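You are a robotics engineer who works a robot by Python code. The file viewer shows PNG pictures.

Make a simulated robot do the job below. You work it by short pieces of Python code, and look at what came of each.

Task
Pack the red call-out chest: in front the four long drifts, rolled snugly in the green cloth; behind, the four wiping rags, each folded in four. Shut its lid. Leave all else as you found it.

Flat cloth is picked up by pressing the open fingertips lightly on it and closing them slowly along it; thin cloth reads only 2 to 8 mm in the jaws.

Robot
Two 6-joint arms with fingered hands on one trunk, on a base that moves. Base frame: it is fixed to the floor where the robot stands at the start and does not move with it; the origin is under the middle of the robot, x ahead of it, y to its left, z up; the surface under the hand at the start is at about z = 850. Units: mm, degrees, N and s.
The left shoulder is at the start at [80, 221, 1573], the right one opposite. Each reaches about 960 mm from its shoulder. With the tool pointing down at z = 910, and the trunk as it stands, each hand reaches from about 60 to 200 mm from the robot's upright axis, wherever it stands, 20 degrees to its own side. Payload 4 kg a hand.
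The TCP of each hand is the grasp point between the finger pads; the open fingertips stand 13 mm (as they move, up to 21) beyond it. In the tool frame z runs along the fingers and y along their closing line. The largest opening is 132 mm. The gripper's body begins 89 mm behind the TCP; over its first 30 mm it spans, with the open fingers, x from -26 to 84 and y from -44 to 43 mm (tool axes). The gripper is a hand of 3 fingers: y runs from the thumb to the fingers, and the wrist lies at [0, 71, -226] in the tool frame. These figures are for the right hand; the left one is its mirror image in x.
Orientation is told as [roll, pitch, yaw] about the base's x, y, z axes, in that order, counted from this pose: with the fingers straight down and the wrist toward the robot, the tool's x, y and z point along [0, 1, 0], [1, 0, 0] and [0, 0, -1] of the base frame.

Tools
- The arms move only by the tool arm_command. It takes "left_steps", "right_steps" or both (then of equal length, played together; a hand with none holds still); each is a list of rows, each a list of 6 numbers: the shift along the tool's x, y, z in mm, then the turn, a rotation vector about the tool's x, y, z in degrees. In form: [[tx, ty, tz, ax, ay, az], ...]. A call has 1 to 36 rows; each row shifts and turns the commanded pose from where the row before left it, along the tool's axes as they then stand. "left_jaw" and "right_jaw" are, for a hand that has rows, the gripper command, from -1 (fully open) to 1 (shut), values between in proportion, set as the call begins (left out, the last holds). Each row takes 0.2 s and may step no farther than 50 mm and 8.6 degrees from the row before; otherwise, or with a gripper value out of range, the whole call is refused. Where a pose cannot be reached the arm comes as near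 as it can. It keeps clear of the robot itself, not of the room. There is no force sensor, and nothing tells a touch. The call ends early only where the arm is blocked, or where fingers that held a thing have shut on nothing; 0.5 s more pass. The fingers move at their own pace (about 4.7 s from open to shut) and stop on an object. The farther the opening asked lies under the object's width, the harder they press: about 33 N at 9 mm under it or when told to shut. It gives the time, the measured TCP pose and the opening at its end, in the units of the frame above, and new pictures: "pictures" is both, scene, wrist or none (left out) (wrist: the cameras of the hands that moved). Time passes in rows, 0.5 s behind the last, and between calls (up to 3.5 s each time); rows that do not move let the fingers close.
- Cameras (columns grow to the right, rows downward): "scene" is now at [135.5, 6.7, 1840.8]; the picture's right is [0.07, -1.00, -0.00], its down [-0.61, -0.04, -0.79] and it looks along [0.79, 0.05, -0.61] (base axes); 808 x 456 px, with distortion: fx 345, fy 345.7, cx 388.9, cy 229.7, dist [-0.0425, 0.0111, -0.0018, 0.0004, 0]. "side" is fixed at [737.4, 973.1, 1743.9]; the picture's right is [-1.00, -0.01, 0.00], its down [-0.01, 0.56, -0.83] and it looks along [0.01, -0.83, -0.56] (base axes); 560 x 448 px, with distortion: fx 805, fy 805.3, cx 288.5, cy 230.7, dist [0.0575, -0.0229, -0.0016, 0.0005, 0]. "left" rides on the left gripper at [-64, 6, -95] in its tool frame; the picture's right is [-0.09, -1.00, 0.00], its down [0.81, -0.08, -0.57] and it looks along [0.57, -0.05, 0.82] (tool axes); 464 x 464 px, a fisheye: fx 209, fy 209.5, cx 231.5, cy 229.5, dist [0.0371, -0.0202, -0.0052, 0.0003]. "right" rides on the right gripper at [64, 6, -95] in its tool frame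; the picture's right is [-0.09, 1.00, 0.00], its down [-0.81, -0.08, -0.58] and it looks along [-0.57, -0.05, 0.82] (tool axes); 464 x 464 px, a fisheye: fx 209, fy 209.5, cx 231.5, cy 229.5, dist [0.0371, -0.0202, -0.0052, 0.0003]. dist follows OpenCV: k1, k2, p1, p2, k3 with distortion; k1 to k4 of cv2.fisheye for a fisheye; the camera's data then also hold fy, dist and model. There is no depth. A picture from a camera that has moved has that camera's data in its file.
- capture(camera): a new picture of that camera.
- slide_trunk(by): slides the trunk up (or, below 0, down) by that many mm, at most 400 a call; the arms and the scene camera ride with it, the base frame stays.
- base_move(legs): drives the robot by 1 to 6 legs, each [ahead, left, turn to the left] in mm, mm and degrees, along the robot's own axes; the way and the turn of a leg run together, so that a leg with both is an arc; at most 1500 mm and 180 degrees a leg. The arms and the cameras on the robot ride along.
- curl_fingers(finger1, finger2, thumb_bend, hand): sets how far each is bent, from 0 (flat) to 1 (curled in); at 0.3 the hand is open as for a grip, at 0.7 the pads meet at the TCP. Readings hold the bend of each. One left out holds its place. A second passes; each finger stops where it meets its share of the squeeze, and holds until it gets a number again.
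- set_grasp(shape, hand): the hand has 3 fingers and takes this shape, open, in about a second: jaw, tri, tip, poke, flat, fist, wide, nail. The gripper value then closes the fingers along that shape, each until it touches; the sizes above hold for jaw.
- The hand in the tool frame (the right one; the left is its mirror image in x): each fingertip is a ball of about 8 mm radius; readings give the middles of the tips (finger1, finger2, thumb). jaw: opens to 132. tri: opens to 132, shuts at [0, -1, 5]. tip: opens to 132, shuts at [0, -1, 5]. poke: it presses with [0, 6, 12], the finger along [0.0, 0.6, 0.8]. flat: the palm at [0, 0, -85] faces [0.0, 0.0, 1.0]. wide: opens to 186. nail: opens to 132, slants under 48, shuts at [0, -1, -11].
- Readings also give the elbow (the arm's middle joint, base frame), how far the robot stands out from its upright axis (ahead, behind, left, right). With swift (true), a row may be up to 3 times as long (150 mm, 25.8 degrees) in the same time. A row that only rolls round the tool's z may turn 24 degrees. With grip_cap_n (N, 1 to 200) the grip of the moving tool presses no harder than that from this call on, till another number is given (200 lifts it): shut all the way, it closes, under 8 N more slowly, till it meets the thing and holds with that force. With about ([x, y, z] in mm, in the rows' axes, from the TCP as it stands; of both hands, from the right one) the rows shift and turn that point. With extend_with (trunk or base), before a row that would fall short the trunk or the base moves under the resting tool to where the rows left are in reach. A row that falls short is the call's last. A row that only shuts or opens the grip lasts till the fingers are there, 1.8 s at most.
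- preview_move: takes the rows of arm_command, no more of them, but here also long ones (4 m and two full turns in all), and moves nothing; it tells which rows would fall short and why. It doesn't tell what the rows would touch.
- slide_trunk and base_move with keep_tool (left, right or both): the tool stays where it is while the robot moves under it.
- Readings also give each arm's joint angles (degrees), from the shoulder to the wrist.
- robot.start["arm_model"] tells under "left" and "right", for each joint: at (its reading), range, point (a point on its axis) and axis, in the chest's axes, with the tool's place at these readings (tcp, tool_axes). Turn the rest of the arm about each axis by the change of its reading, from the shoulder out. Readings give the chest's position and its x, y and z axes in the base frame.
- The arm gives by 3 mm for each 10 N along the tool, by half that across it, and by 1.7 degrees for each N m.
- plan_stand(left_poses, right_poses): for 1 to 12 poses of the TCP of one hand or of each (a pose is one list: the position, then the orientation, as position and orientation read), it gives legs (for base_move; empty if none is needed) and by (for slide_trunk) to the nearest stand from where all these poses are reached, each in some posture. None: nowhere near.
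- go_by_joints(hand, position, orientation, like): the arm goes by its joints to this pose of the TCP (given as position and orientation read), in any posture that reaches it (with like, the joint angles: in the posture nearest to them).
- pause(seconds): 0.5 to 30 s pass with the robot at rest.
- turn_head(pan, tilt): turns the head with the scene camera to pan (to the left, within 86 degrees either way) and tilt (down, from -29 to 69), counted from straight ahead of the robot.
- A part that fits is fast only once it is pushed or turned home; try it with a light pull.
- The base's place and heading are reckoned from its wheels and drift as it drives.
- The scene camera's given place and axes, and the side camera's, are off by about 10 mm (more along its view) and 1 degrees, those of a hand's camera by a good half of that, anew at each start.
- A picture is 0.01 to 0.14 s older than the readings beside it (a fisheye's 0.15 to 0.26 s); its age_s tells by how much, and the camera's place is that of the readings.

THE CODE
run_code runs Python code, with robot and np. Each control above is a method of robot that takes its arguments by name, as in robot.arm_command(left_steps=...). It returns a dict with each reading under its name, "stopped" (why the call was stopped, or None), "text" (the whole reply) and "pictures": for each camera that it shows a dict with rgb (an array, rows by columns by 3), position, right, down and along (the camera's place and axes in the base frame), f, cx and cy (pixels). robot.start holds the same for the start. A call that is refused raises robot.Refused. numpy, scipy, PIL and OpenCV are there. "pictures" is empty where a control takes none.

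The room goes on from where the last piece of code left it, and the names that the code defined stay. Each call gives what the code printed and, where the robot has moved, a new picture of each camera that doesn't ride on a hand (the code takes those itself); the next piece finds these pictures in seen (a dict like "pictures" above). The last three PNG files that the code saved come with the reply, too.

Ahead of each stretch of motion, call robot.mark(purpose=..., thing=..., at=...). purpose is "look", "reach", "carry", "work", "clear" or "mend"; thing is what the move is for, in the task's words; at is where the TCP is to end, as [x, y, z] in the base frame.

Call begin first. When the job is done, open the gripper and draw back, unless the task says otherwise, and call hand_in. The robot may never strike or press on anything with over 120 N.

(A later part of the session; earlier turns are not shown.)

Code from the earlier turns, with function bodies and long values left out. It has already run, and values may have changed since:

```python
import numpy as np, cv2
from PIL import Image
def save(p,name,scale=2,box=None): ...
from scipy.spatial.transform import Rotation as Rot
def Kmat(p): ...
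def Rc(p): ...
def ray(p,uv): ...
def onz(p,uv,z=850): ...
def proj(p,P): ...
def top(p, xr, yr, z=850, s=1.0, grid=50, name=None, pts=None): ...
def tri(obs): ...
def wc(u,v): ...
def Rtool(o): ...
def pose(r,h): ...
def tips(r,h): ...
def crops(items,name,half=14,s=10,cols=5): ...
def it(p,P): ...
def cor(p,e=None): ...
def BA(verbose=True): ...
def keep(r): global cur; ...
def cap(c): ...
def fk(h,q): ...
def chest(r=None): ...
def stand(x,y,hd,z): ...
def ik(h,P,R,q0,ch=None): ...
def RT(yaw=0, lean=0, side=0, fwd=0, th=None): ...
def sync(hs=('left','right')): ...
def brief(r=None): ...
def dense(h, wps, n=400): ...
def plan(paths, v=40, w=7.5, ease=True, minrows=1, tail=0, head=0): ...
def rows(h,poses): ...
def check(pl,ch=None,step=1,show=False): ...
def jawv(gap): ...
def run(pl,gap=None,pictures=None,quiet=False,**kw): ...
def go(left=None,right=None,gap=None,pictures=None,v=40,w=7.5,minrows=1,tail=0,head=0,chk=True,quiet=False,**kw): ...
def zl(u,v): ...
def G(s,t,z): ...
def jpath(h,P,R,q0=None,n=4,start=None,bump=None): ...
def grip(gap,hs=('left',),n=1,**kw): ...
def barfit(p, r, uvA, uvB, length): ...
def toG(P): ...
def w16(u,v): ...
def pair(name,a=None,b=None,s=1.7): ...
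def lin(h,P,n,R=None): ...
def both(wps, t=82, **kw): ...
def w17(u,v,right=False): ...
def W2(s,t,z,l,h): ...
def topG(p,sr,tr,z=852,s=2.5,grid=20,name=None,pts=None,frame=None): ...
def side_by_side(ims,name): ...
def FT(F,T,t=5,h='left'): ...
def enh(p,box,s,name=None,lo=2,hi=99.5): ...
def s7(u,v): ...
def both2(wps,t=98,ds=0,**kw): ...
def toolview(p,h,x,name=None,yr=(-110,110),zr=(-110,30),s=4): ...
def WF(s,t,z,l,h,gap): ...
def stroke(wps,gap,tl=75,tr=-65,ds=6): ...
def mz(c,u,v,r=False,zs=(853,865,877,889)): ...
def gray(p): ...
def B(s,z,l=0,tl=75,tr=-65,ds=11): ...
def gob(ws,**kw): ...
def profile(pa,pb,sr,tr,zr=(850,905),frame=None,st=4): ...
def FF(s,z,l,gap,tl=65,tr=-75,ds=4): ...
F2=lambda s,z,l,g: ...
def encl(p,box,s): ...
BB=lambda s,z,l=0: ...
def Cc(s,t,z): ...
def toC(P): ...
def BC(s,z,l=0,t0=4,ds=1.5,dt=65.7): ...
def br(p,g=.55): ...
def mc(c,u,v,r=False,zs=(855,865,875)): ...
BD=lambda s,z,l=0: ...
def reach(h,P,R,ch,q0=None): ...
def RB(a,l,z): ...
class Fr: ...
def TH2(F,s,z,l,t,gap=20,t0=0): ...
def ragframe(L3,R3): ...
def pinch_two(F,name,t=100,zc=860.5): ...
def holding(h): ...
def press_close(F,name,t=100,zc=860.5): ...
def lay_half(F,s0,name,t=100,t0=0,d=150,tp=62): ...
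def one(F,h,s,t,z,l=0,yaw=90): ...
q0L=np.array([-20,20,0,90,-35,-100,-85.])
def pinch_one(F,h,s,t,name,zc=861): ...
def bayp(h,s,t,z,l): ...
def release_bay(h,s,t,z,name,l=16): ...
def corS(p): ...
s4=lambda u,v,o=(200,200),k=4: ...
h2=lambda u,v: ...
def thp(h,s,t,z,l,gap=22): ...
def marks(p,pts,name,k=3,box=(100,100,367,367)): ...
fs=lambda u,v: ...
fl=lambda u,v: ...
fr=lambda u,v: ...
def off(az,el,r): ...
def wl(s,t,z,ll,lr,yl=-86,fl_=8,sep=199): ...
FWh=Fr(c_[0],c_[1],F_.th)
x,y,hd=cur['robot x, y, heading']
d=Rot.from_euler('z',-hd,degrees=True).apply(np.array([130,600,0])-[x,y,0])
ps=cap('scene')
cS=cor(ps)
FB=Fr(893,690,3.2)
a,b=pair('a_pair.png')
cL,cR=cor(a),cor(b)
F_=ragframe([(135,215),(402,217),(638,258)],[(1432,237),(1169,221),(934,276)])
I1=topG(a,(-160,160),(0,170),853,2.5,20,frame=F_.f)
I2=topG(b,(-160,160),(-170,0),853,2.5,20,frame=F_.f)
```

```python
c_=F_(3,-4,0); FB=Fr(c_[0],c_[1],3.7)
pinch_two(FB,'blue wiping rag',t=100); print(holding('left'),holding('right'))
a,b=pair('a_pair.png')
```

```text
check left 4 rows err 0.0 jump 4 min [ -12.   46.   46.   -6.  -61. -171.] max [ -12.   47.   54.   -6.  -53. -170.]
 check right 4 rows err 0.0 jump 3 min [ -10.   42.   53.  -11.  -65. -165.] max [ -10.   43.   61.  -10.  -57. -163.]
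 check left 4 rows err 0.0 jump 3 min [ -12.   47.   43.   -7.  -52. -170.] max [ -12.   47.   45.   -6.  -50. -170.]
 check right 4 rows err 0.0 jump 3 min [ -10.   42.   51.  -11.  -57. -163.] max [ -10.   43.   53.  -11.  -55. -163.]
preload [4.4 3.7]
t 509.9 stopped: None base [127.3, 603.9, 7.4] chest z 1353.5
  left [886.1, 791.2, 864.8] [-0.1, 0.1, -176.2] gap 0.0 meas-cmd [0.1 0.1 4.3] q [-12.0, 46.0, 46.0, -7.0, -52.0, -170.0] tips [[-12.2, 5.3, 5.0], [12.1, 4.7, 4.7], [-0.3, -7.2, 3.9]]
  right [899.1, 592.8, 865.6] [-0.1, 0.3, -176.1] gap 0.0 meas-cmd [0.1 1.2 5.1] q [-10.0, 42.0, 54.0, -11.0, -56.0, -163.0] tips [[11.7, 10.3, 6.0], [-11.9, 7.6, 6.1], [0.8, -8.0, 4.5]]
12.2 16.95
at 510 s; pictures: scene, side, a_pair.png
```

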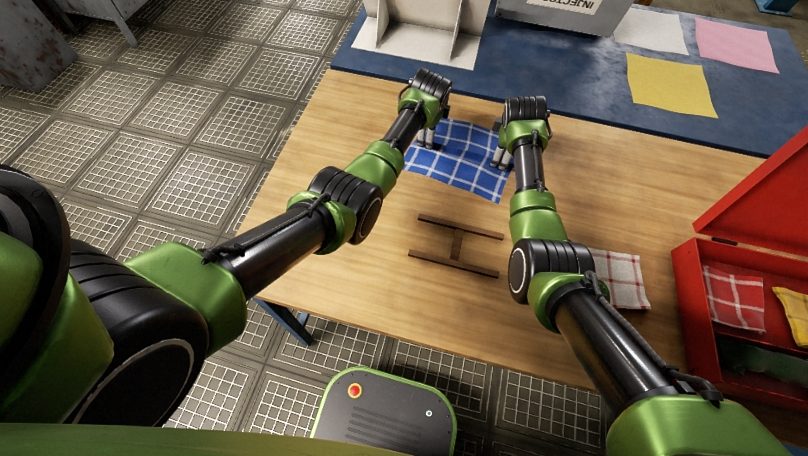

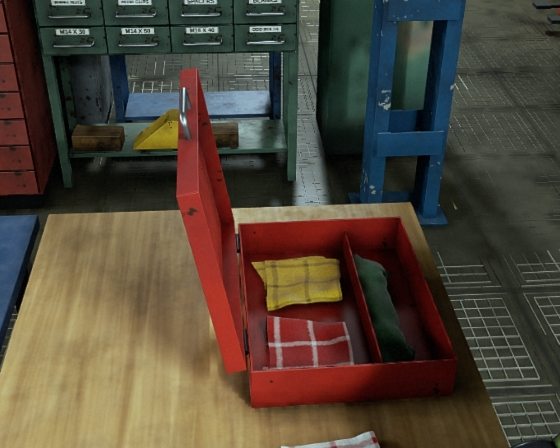

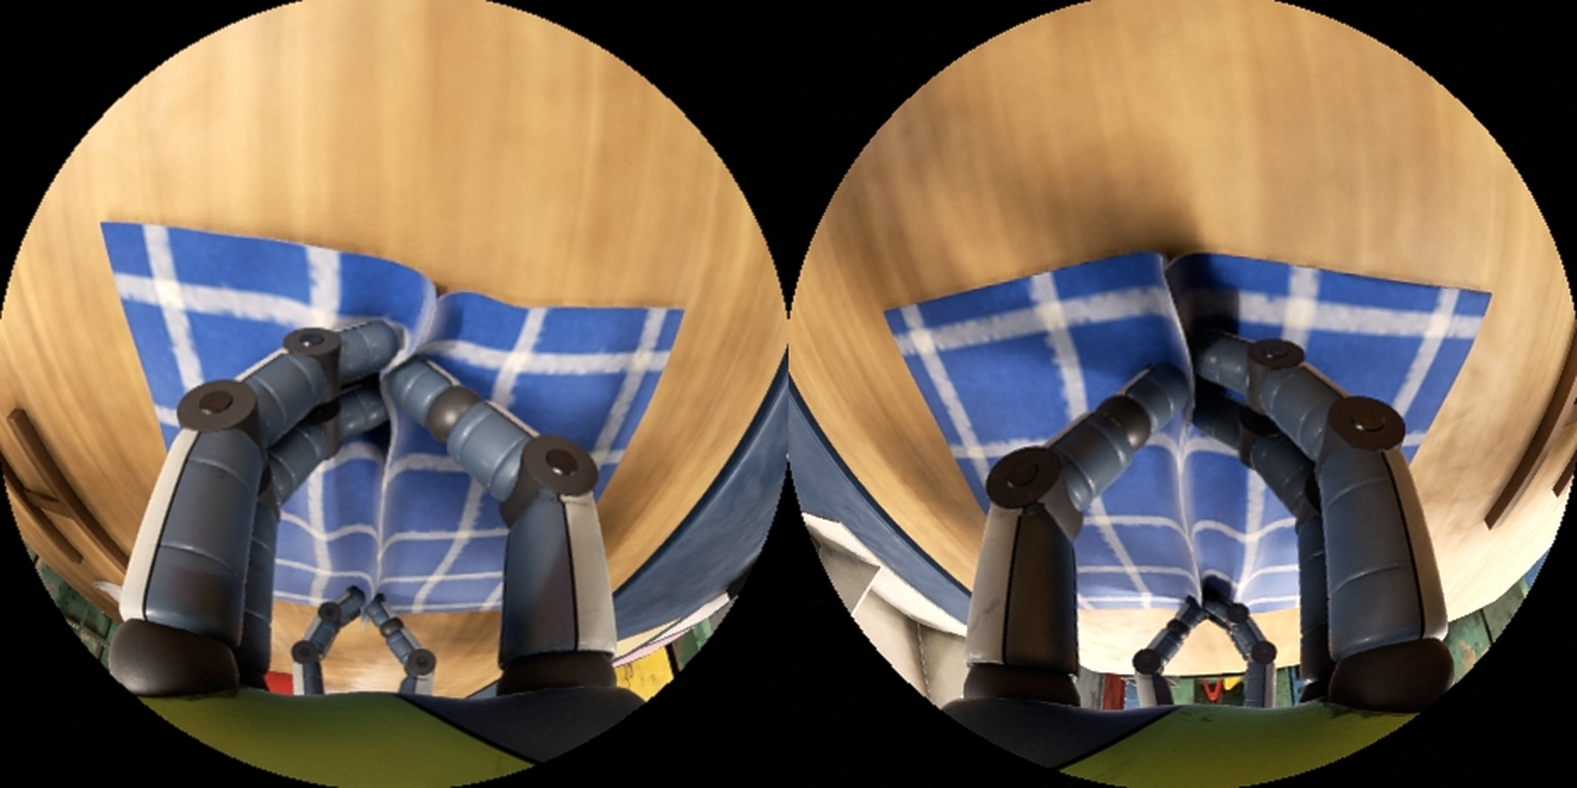

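```python
FB2=Fr(905,745,10.0); FBm=Fr(895,705,6)
x,y,hd=cur['robot x, y, heading']
for zz,yw in[(861,90),(940,95),(1005,110)]: print(ik('left',*one(FB2,'left',-97,0,zz,0,yw),q0L)[:2])
robot.mark(purpose='work',thing='blue wiping rag',at=FB2(0,100,1002).round().tolist())
gob([FB.two(0,900,0,100),Fr(FB(0,0,0)[0],FB(0,2,0)[1],4.6).two(0,955,0,100),FBm.two(0,1000,0,100),FB2.two(0,1002,0,100)],v=20,tail=1); print(holding('left'),holding('right'))
a,b=pair('a_pair.png')
```

```text
(array([-22.59800993,  62.40246696,   0.        ,  12.12794447,
       -35.61628384, -93.11270463, -60.88990972]), np.float64(1.3266519915317627))
(array([ -22.80723141,   52.89552673,    0.        ,   44.53320838,
        -39.5052803 , -108.7794348 ,  -79.06099835]), np.float64(1.8641557633112104e-13))
(array([ -23.16699687,   50.73240807,    0.        ,   59.66549595,
        -42.57987001, -109.15901741,  -99.36945946]), np.float64(5.91996813729594e-13))
 check left 12 rows err 0.0 jump 4 min [ -12.   47.   44.   -7.  -72. -171.] max [  -8.   50.   62.   -6.  -51. -170.]
 check right 12 rows err 0.0 jump 5 min [ -13.   43.   52.  -11.  -73. -169.] max [ -10.   54.   64.   -8.  -56. -163.]
t 512.6 stopped: None base [127.3, 603.9, 7.4] chest z 1353.4
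  left [886.9, 844.0, 1001.7] [0.2, -0.1, -170.1] gap 0.0 meas-cmd [-0.7  0.5 -0.3] q [-8.0, 48.0, 64.0, -7.0, -73.0, -170.0] tips [[-12.2, 5.3, 5.0], [12.1, 4.7, 4.7], [-0.3, -7.2, 3.9]]
  right [921.4, 647.6, 1001.4] [0.0, -0.2, -170.2] gap 0.0 meas-cmd [-1.   1.1 -0.6] q [-14.0, 53.0, 56.0, -8.0, -69.0, -168.0] tips [[11.7, 10.3, 6.0], [-11.9, 7.6, 6.1], [-0.3, -6.6, 5.8]]
12.2 15.549999999999999
at 514 s; pictures: scene, side, a_pair.png
```

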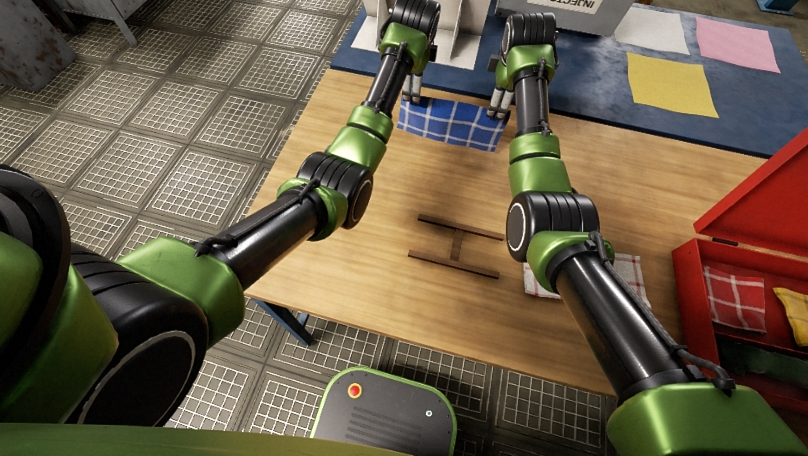

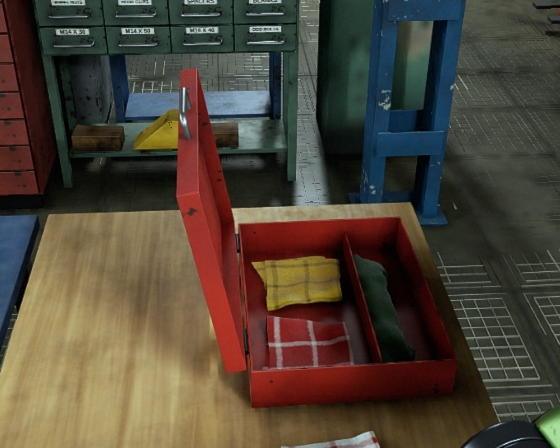

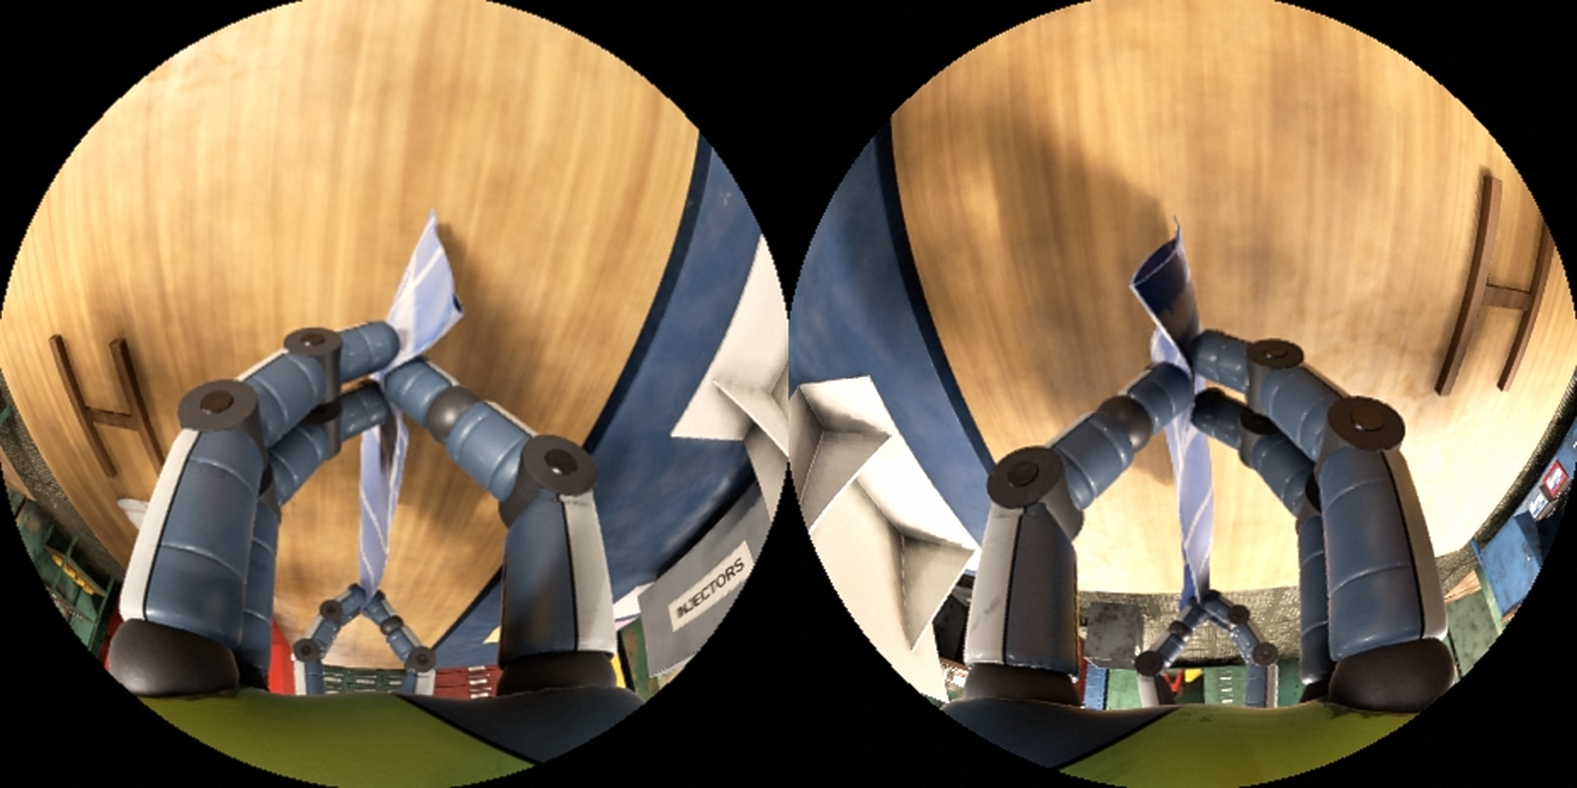

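```python
lay_half(FB2,-2,'blue wiping rag',t=100,t0=4,d=158,tp=66); brief()
a,b=pair('a_pair.png')
I1=topG(a,(-200,0),(0,170),854,2.5,20,frame=FB2.f); I2=topG(b,(-200,0),(-170,0),854,2.5,20,frame=FB2.f)
Image.fromarray(np.hstack([np.array(I1),np.array(I2)])).save('a_t2.png')
```

```text
check left 15 rows err 0.0 jump 4 min [ -13.    5.   64.  -19.  -72. -170.] max [  -8.   48.  103.   -7.  -49. -160.]
 check right 15 rows err 0.0 jump 5 min [ -20.    9.   56.  -21.  -68. -168.] max [ -14.   52.   99.   -8.  -49. -157.]
 check left 9 rows err 0.0 jump 8 min [ -14.    5.   86.  -16.  -81. -165.] max [ -14.   23.  107.   -8.  -57. -162.]
 check right 9 rows err 0.0 jump 7 min [ -21.    9.   80.  -18.  -79. -163.] max [ -20.   27.  102.   -9.  -57. -160.]
t 522.7 stopped: None base [127.3, 603.9, 7.4] chest z 1353.5
  left [716.7, 783.1, 869.2] [0.1, -9.8, -170.0] gap 22.1 meas-cmd [-0.8  0.1  0.8] q [-14.0, 22.0, 88.0, -8.0, -81.0, -164.0] tips [[-11.4, 19.3, 5.6], [11.9, 19.8, 4.9], [0.6, -19.4, 3.8]]
  right [740.5, 653.8, 867.8] [0.2, -9.7, -169.9] gap 22.7 meas-cmd [ 0.   0.8 -0.6] q [-21.0, 26.0, 82.0, -9.0, -79.0, -163.0] tips [[12.9, 19.6, 4.7], [-11.8, 18.9, 4.5], [0.3, -18.7, 3.8]]
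at 523 s; pictures: scene, side, a_pair.png, a_t2.png
```

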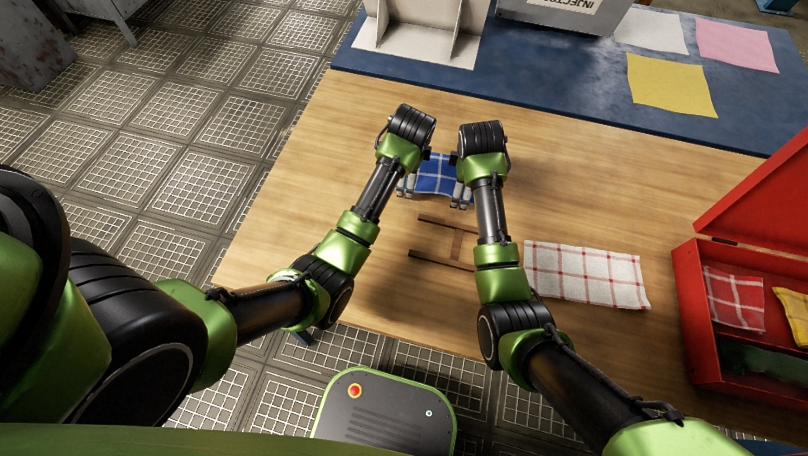

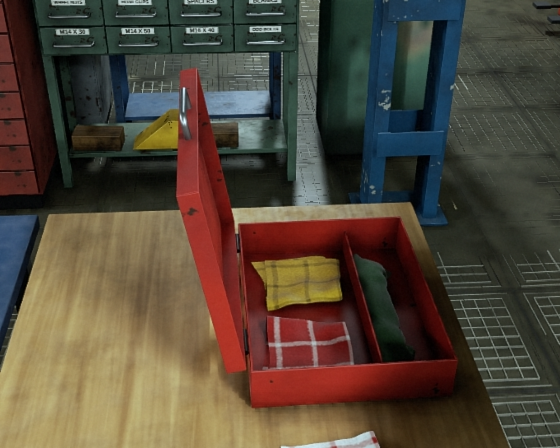

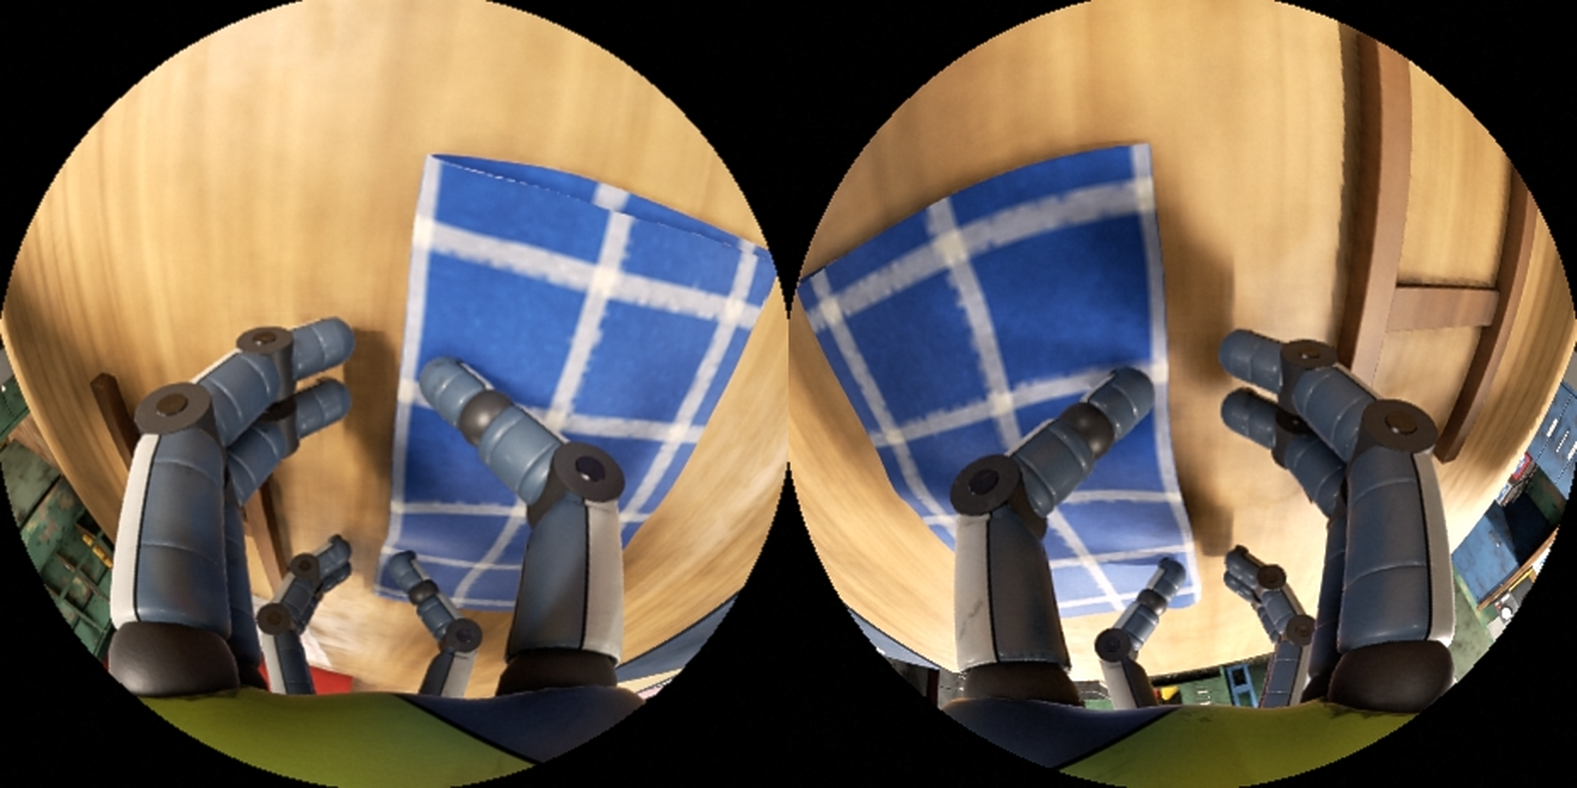

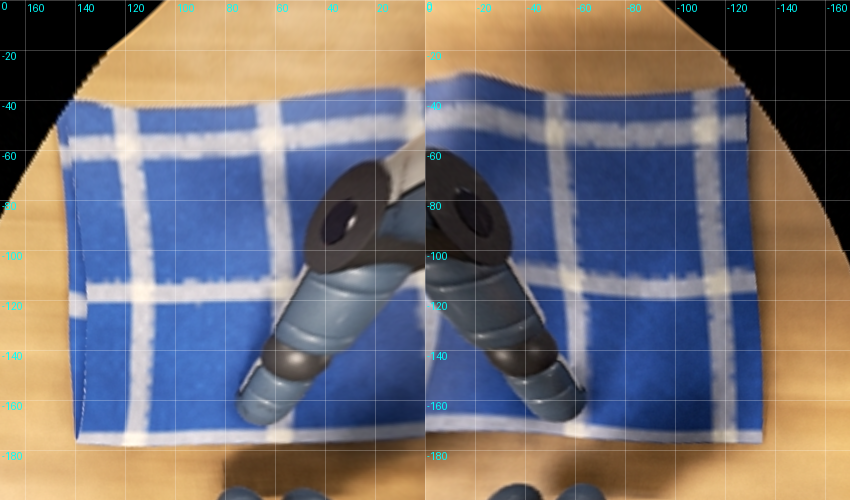

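```python
ps=cap('scene'); cS=cor(ps)
Wp=[onz(cS,np.array(u,float),854)[0] for u in[(524,241),(639,256),(650,310),(525,292)]]; print(np.round(FWh.to(np.array(Wp))))
c_=FB2(-106,5,0); FB3=Fr(c_[0],c_[1],11.5)
c_=FWh(33,2,0); FW3=Fr(c_[0],c_[1],13.0)
robot.mark(purpose='reach',thing='blue and white wiping rags',at=FB3(0,0,861).round().tolist())
Lw=[FB2.two(-170,905,-6,70,4)[0],(FB3(-50,62,935),RT(-160,0,th=10)),(FB3(-20,25,935),RT(-122,0,th=11)),one(FB3,'left',0,0,915,0,90)]
Rw=[FB2.two(-170,905,-6,74,4)[1],(np.array([730,560,945.]),RT(160,0,th=10)),(np.array([695,410,940.]),RT(120,0,th=12)),one(FW3,'right',0,0,915,0,90)]
pl=plan({'left':Lw,'right':Rw},40,7.5,tail=1); assert check(pl)
print([int(np.linalg.norm((l[0]+l[1]@[0,71,-226])-(r_[0]+r_[1]@[0,71,-226]))) for l,r_ in zip(pl['left'],pl['right'])])
run(pl,gap=37)
a,b=pair('a_pair.png')
I1=topG(a,(-100,100),(-170,170),854,2.5,20,frame=FB3.f,pts=[(0,0)]); I2=topG(b,(-100,100),(-170,170),854,2.5,20,frame=FW3.f,pts=[(0,0)])
Image.fromarray(np.vstack([np.array(I1),np.array(I2)])).save('a_t2.png')
```

```text
[[  93.  136.  854.]
 [ 101. -139.  854.]
 [ -30. -141.  854.]
 [ -35.  136.  854.]]
 check left 16 rows err 0.0 jump 8 min [ -23.   23.   42.  -41. -110. -165.] max [-14.  52.  94.  -9. -82. -72.]
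 check right 16 rows err 0.0 jump 7 min [ -20.   11.   83.  -41. -106. -163.] max [   7.   27.  113.   -9.  -80. -120.]
[137, 143, 154, 170, 181, 193, 206, 219, 233, 246, 260, 274, 288, 302, 309, 309]
t 527.2 stopped: None base [127.3, 603.9, 7.4] chest z 1353.4
  left [799.0, 731.7, 914.7] [-0.1, 0.1, -78.6] gap 37.1 meas-cmd [-0.7  0.2 -0.3] q [-23.0, 50.0, 46.0, -38.0, -112.0, -73.0] tips [[-12.1, 26.1, 5.3], [12.1, 26.2, 5.1], [0.4, -28.2, 4.3]]
  right [669.4, 328.6, 914.5] [0.1, -0.1, 102.8] gap 36.8 meas-cmd [-0.6  1.1 -0.5] q [7.0, 11.0, 111.0, -41.0, -107.0, -120.0] tips [[11.8, 25.4, 5.2], [-11.3, 26.4, 4.8], [-0.2, -27.9, 3.4]]
at 527 s; pictures: scene, side, a_pair.png, a_t2.png
```

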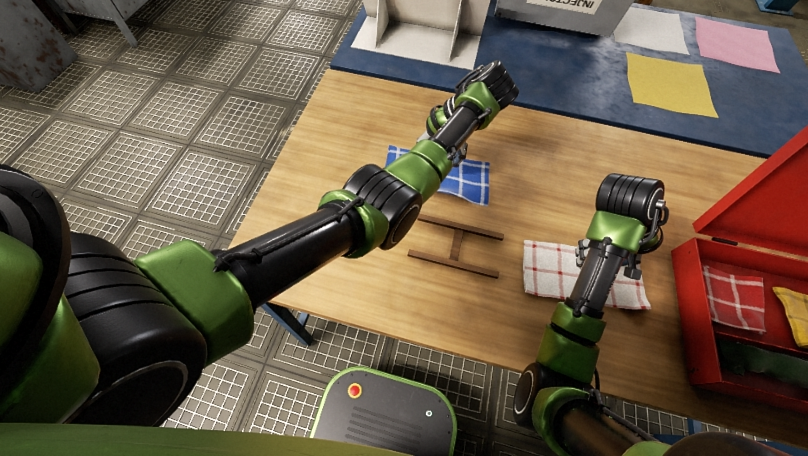

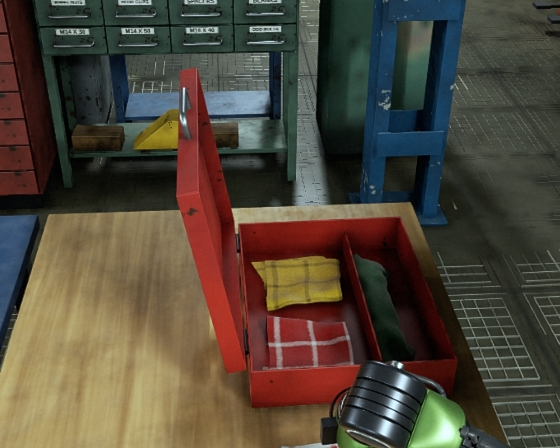

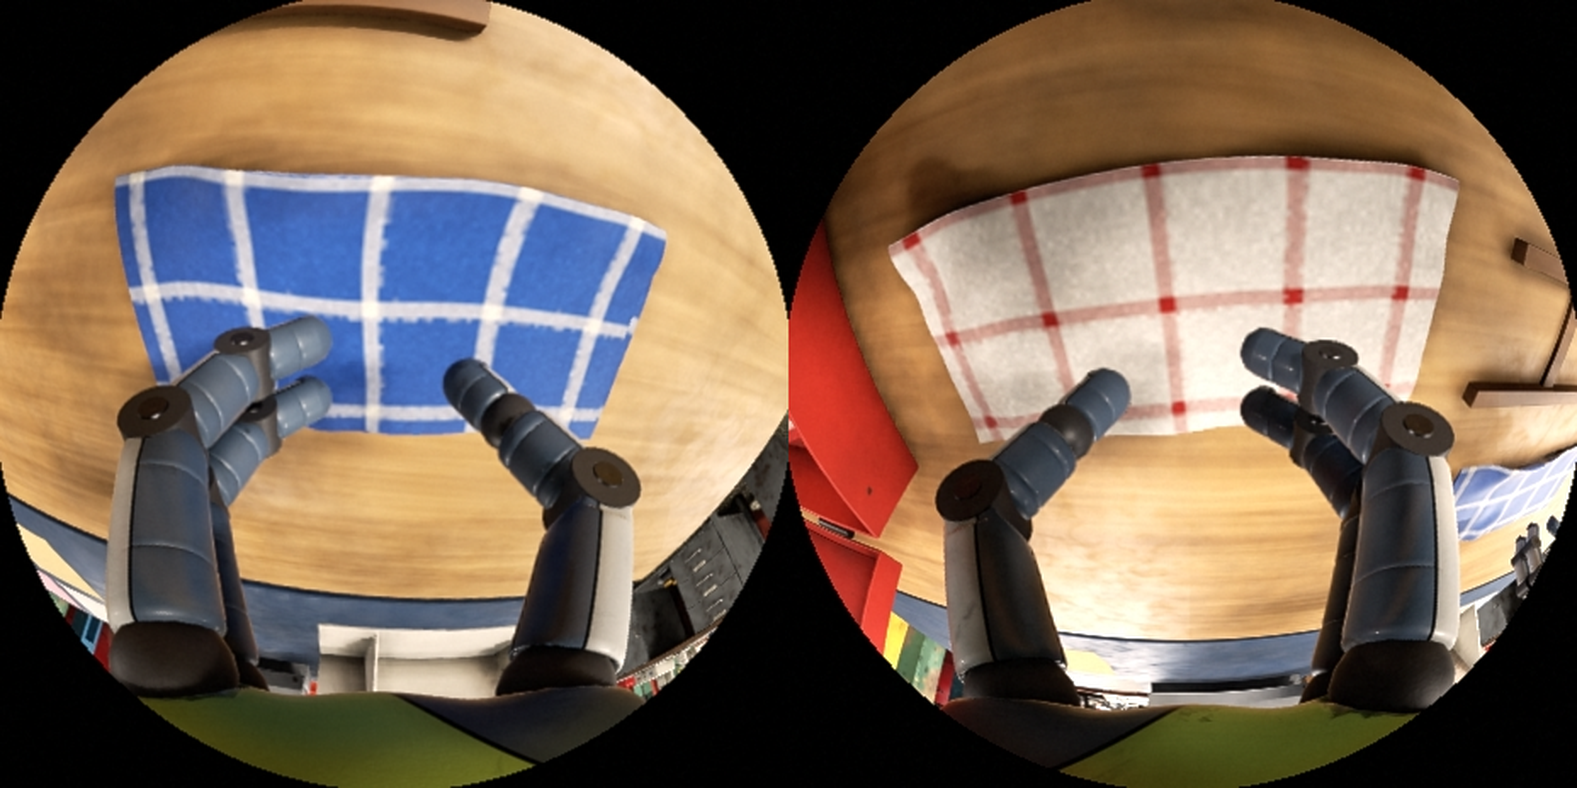

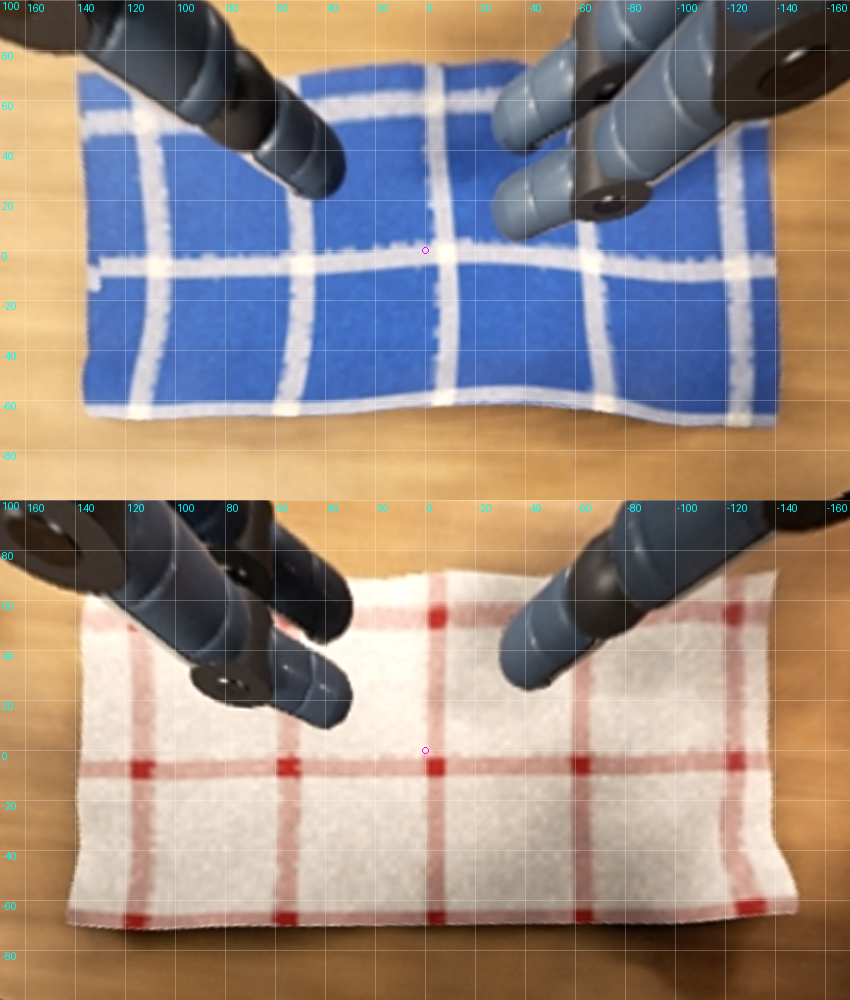

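```python
two=lambda z:(one(FB3,'left',1,-4,z,0,90),one(FW3,'right',-1,2,z,0,90))
gob([two(895),two(874)],v=22,quiet=True)
gob([two(861)],v=5,quiet=True)
dz=[cur[h+'_position'][2]-861 for h in('left','right')]; print('preload',np.round(dz,1),FB3.to(pose(cur,'left')[0]).round(1),FW3.to(pose(cur,'right')[0]).round(1))
assert min(dz)>2.3 and max(dz)<7.5
robot.mark(purpose='work',thing='blue and white wiping rags',at=FB3(0,0,861).round().tolist())
grip(0,('left','right'),n=9,grip_cap_n=15); print(holding('left'),holding('right'))
a,b=pair('a_pair.png')
```

```text
check left 2 rows err 0.0 jump 9 min [ -23.   53.   31.  -37. -107.  -69.] max [ -23.   54.   37.  -36. -103.  -66.]
 check right 2 rows err 0.0 jump 3 min [   7.    9.  106.  -40. -104. -118.] max [   7.   10.  109.  -40. -101. -116.]
 check left 4 rows err 0.0 jump 5 min [ -23.   54.   27.  -36. -103.  -66.] max [ -23.   55.   31.  -36. -101.  -64.]
 check right 4 rows err 0.0 jump 1 min [   7.    8.  105.  -40. -102. -116.] max [   7.    9.  106.  -40. -100. -115.]
preload [4.2 4.3] [ 4.000e-01 -4.000e+00  8.652e+02] [ -1.2   2.7 865.3]
t 534.6 stopped: None base [127.3, 603.9, 7.4] chest z 1350.5
  left [801.3, 728.3, 864.0] [0.1, 0.2, -78.5] gap 6.0 meas-cmd [-0.2  0.5  3. ] q [-23.0, 53.0, 32.0, -36.0, -103.0, -66.0] tips [[-13.0, 1.1, 2.8], [12.4, -1.2, 3.9], [0.1, -15.4, 3.3]]
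  right [667.9, 329.7, 863.2] [0.0, 0.1, 102.7] gap 7.3 meas-cmd [-0.7  0.5  2.2] q [7.0, 8.0, 106.0, -40.0, -101.0, -115.0] tips [[11.8, -1.2, 2.5], [-12.1, -3.6, 3.2], [0.3, -15.6, 2.3]]
15.35 13.2
at 535 s; pictures: scene, side, a_pair.png
```

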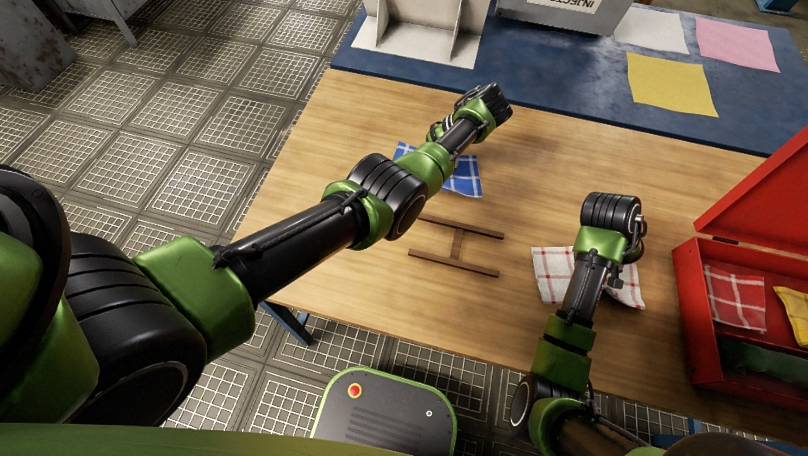

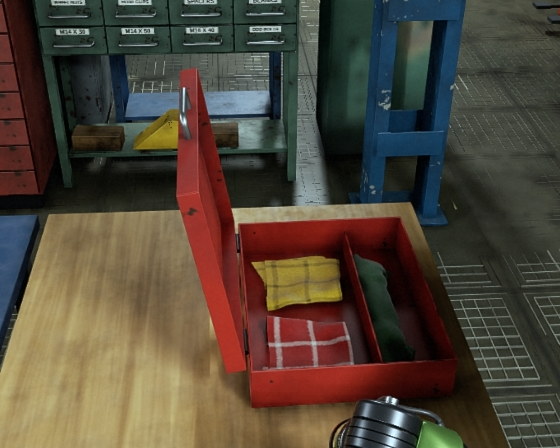

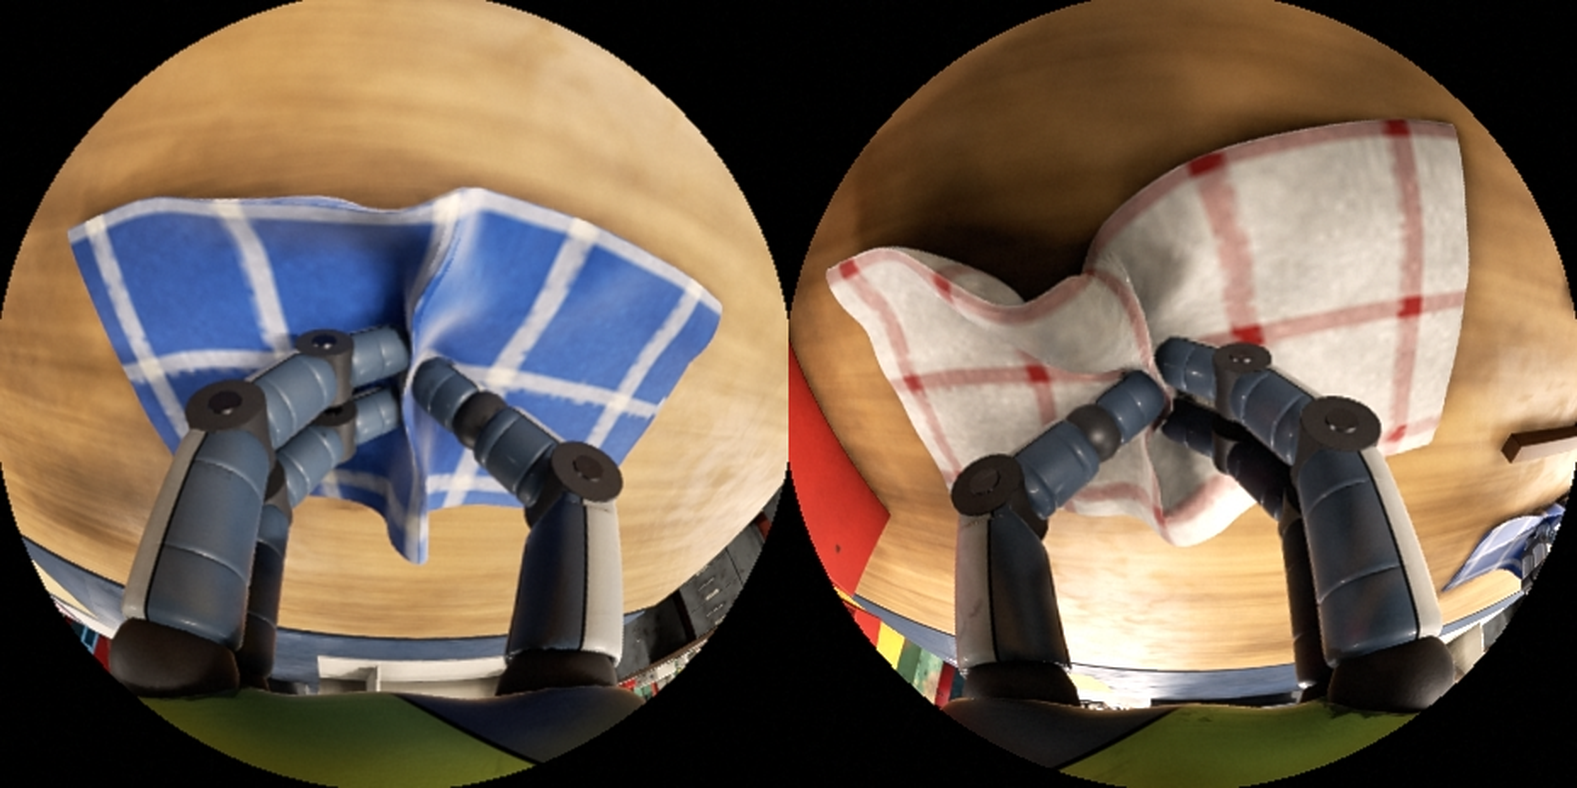

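```python
robot.mark(purpose='work',thing='blue and white wiping rags',at=FB3(0,0,1020).round().tolist())
keep(robot.slide_trunk(by=158)); sync(); brief(); print(holding('left'),holding('right'))
a,b=pair('a_pair.png'); ps=cap('scene')
```

```text
t 537.3 stopped: None base [127.3, 603.9, 7.4] chest z 1508.2
  left [801.5, 727.9, 1017.7] [-0.2, 0.1, -78.6] gap 5.5 meas-cmd [0. 0. 0.] q [-23.0, 53.0, 32.0, -36.0, -103.0, -66.0] tips [[-12.0, 0.2, 3.1], [12.4, -1.2, 3.9], [-0.2, -15.9, 1.6]]
  right [668.2, 329.3, 1017.4] [0.2, -0.1, 102.8] gap 6.6 meas-cmd [0. 0. 0.] q [7.0, 8.0, 106.0, -40.0, -100.0, -115.0] tips [[12.8, -2.2, 3.2], [-12.1, -3.6, 3.2], [-0.1, -14.8, 1.7]]
15.4 11.9
at 539 s; pictures: scene, side, a_pair.png
```

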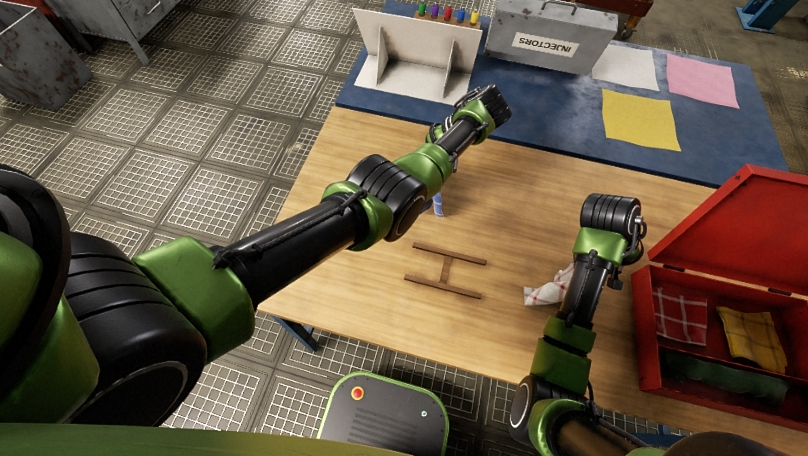

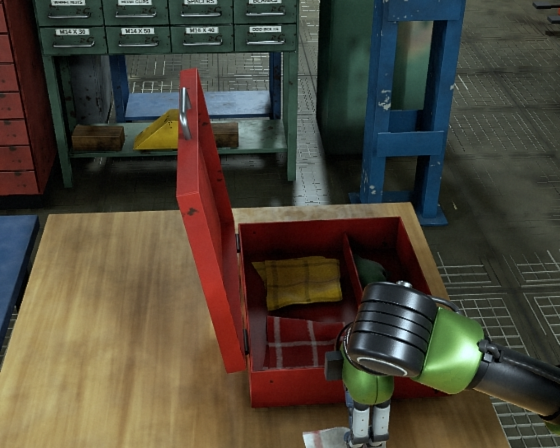

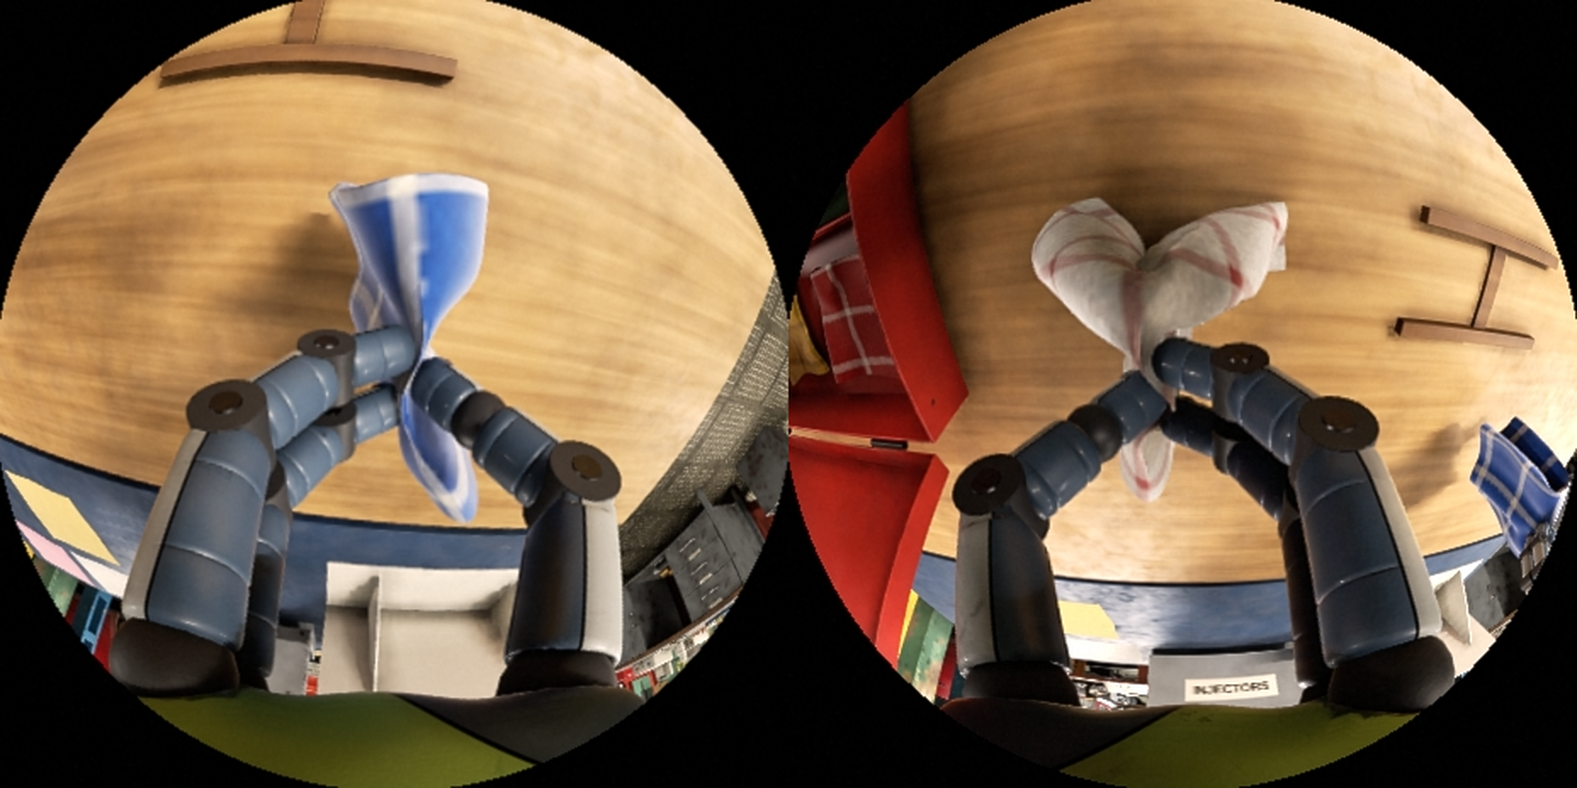

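```python
save(br(b,.8),'a_2.png',6,box=(130,100,310,305)); save(ps,'a_3.png',12,box=(510,245,600,320)); pd=cap('side'); save(pd,'a_1.png',8,box=(290,400,400,448))
cR,cS=cor(b),cor(ps)
```

```text
at 539 s; pictures: a_2.png, a_3.png, a_1.png
```

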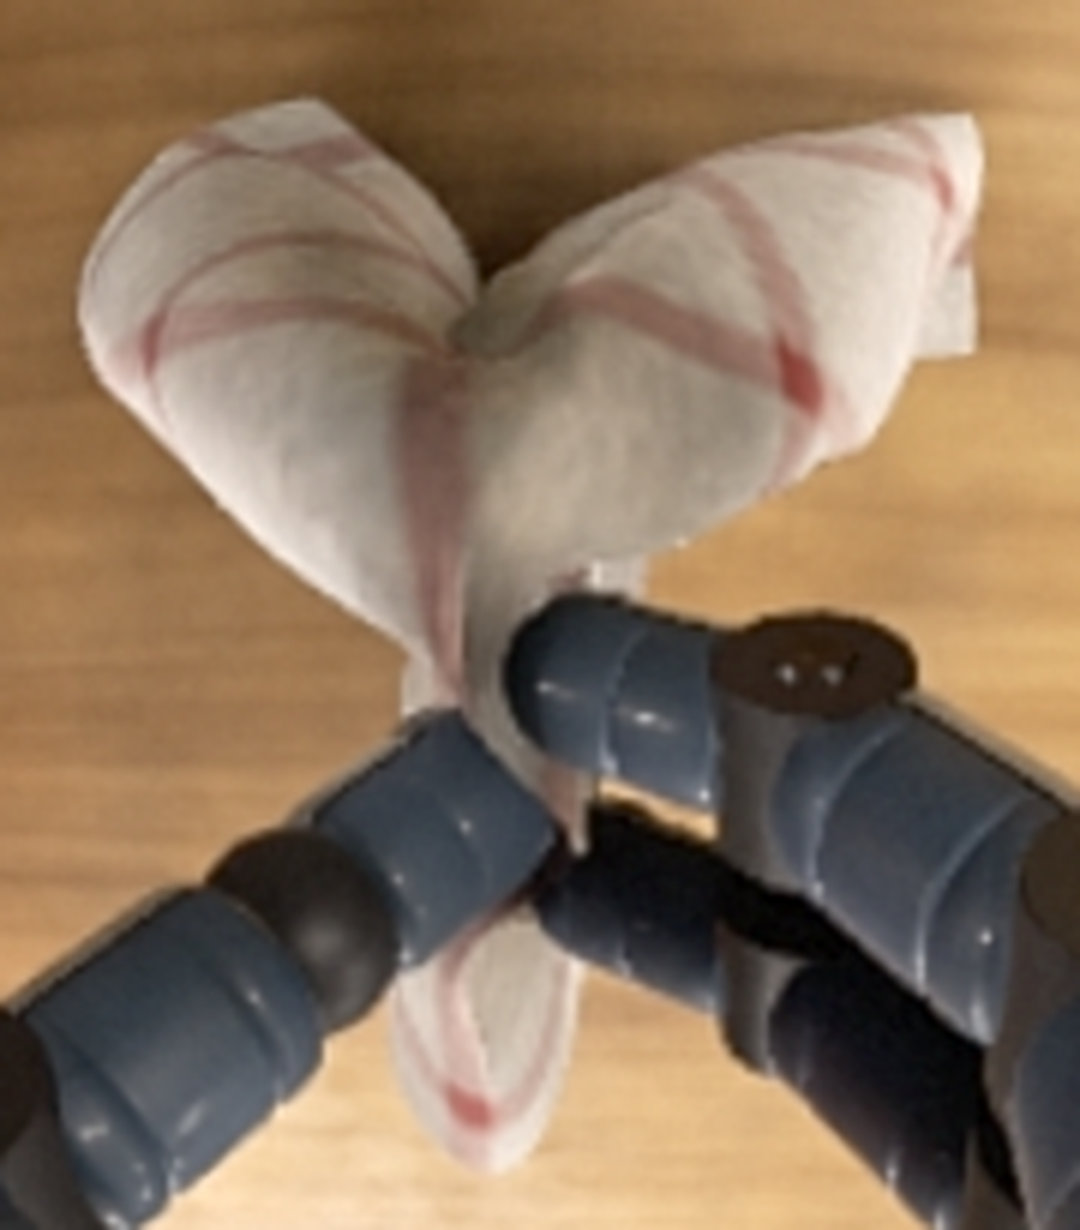

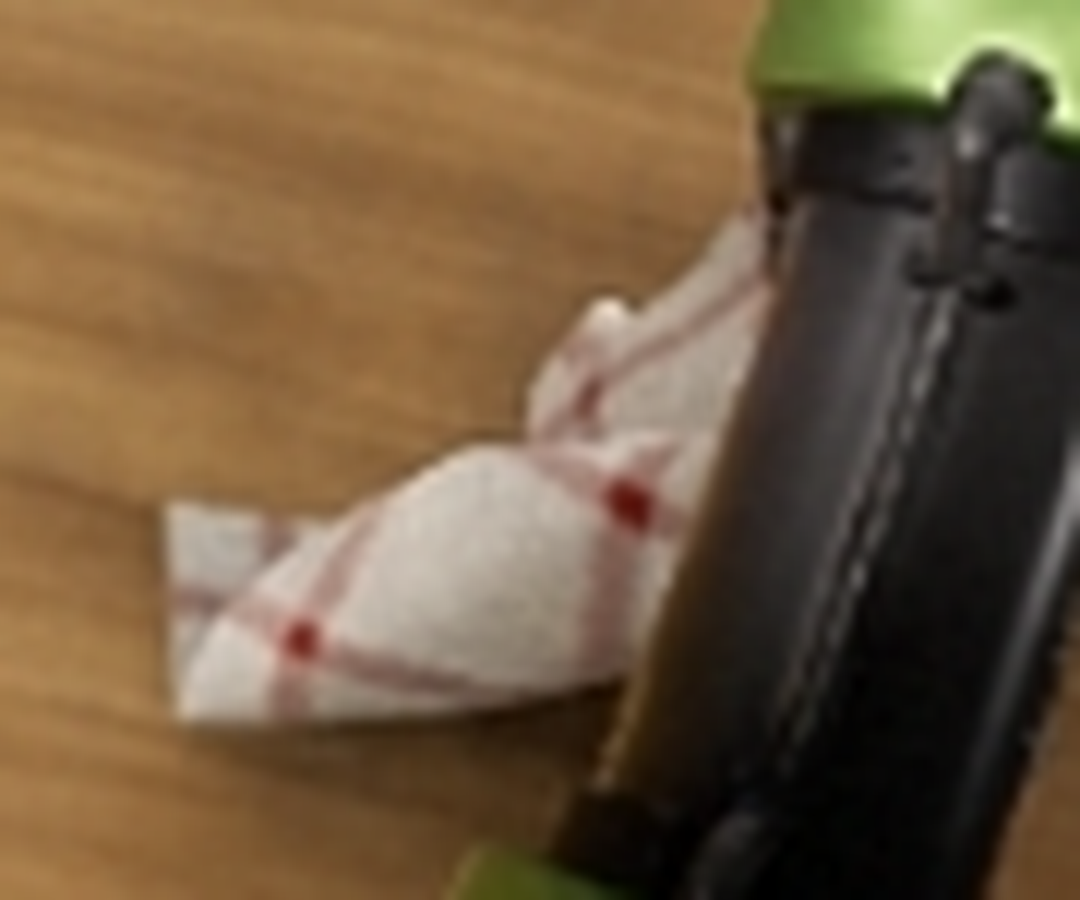

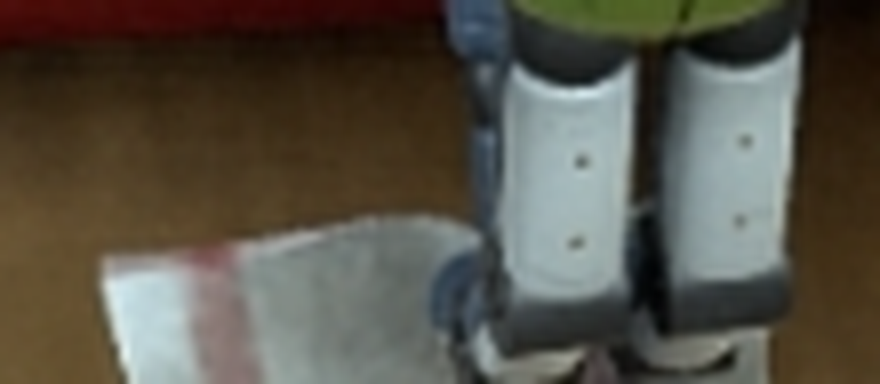

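```python
robot.mark(purpose='mend',thing='white wiping rag',at=[868,368,882])
go(right=[(np.array([720,340,1000.]),RT(90,0,0,8,th=13)),(np.array([800,355,940.]),RT(90,0,0,18,th=12)),(np.array([868,368,884.]),RT(90,0,0,26,th=11))],v=22,tail=1)
b=cap('right'); ps=cap('scene'); save(br(b,.8),'a_2.png',2); top(cor(ps),(560,1020),(150,560),853,2,50,'a_t2.png')
```

```text
check right 14 rows err 0.0 jump 7 min [   5.    9.   54.  -44.  -99. -113.] max [  7.  25. 104. -37. -57. -71.]
t 542.3 stopped: None base [127.3, 603.9, 7.4] chest z 1508.3
  left [801.4, 728.0, 1018.0] [-0.1, 0.1, -78.6] gap 5.5 meas-cmd [-0.1  0.1  0.3] q [-23.0, 53.0, 33.0, -36.0, -103.0, -66.0] tips [[-12.0, 0.2, 3.1], [12.4, -1.2, 3.9], [-0.2, -15.9, 1.6]]
  right [867.9, 369.5, 885.2] [-26.2, 0.0, 101.2] gap 6.6 meas-cmd [-0.1  1.5  1.2] q [5.0, 24.0, 57.0, -44.0, -58.0, -72.0] tips [[12.8, -2.2, 3.2], [-12.1, -3.6, 3.2], [-0.1, -14.8, 1.7]]
at 542 s; pictures: scene, side, a_2.png, a_t2.png
```

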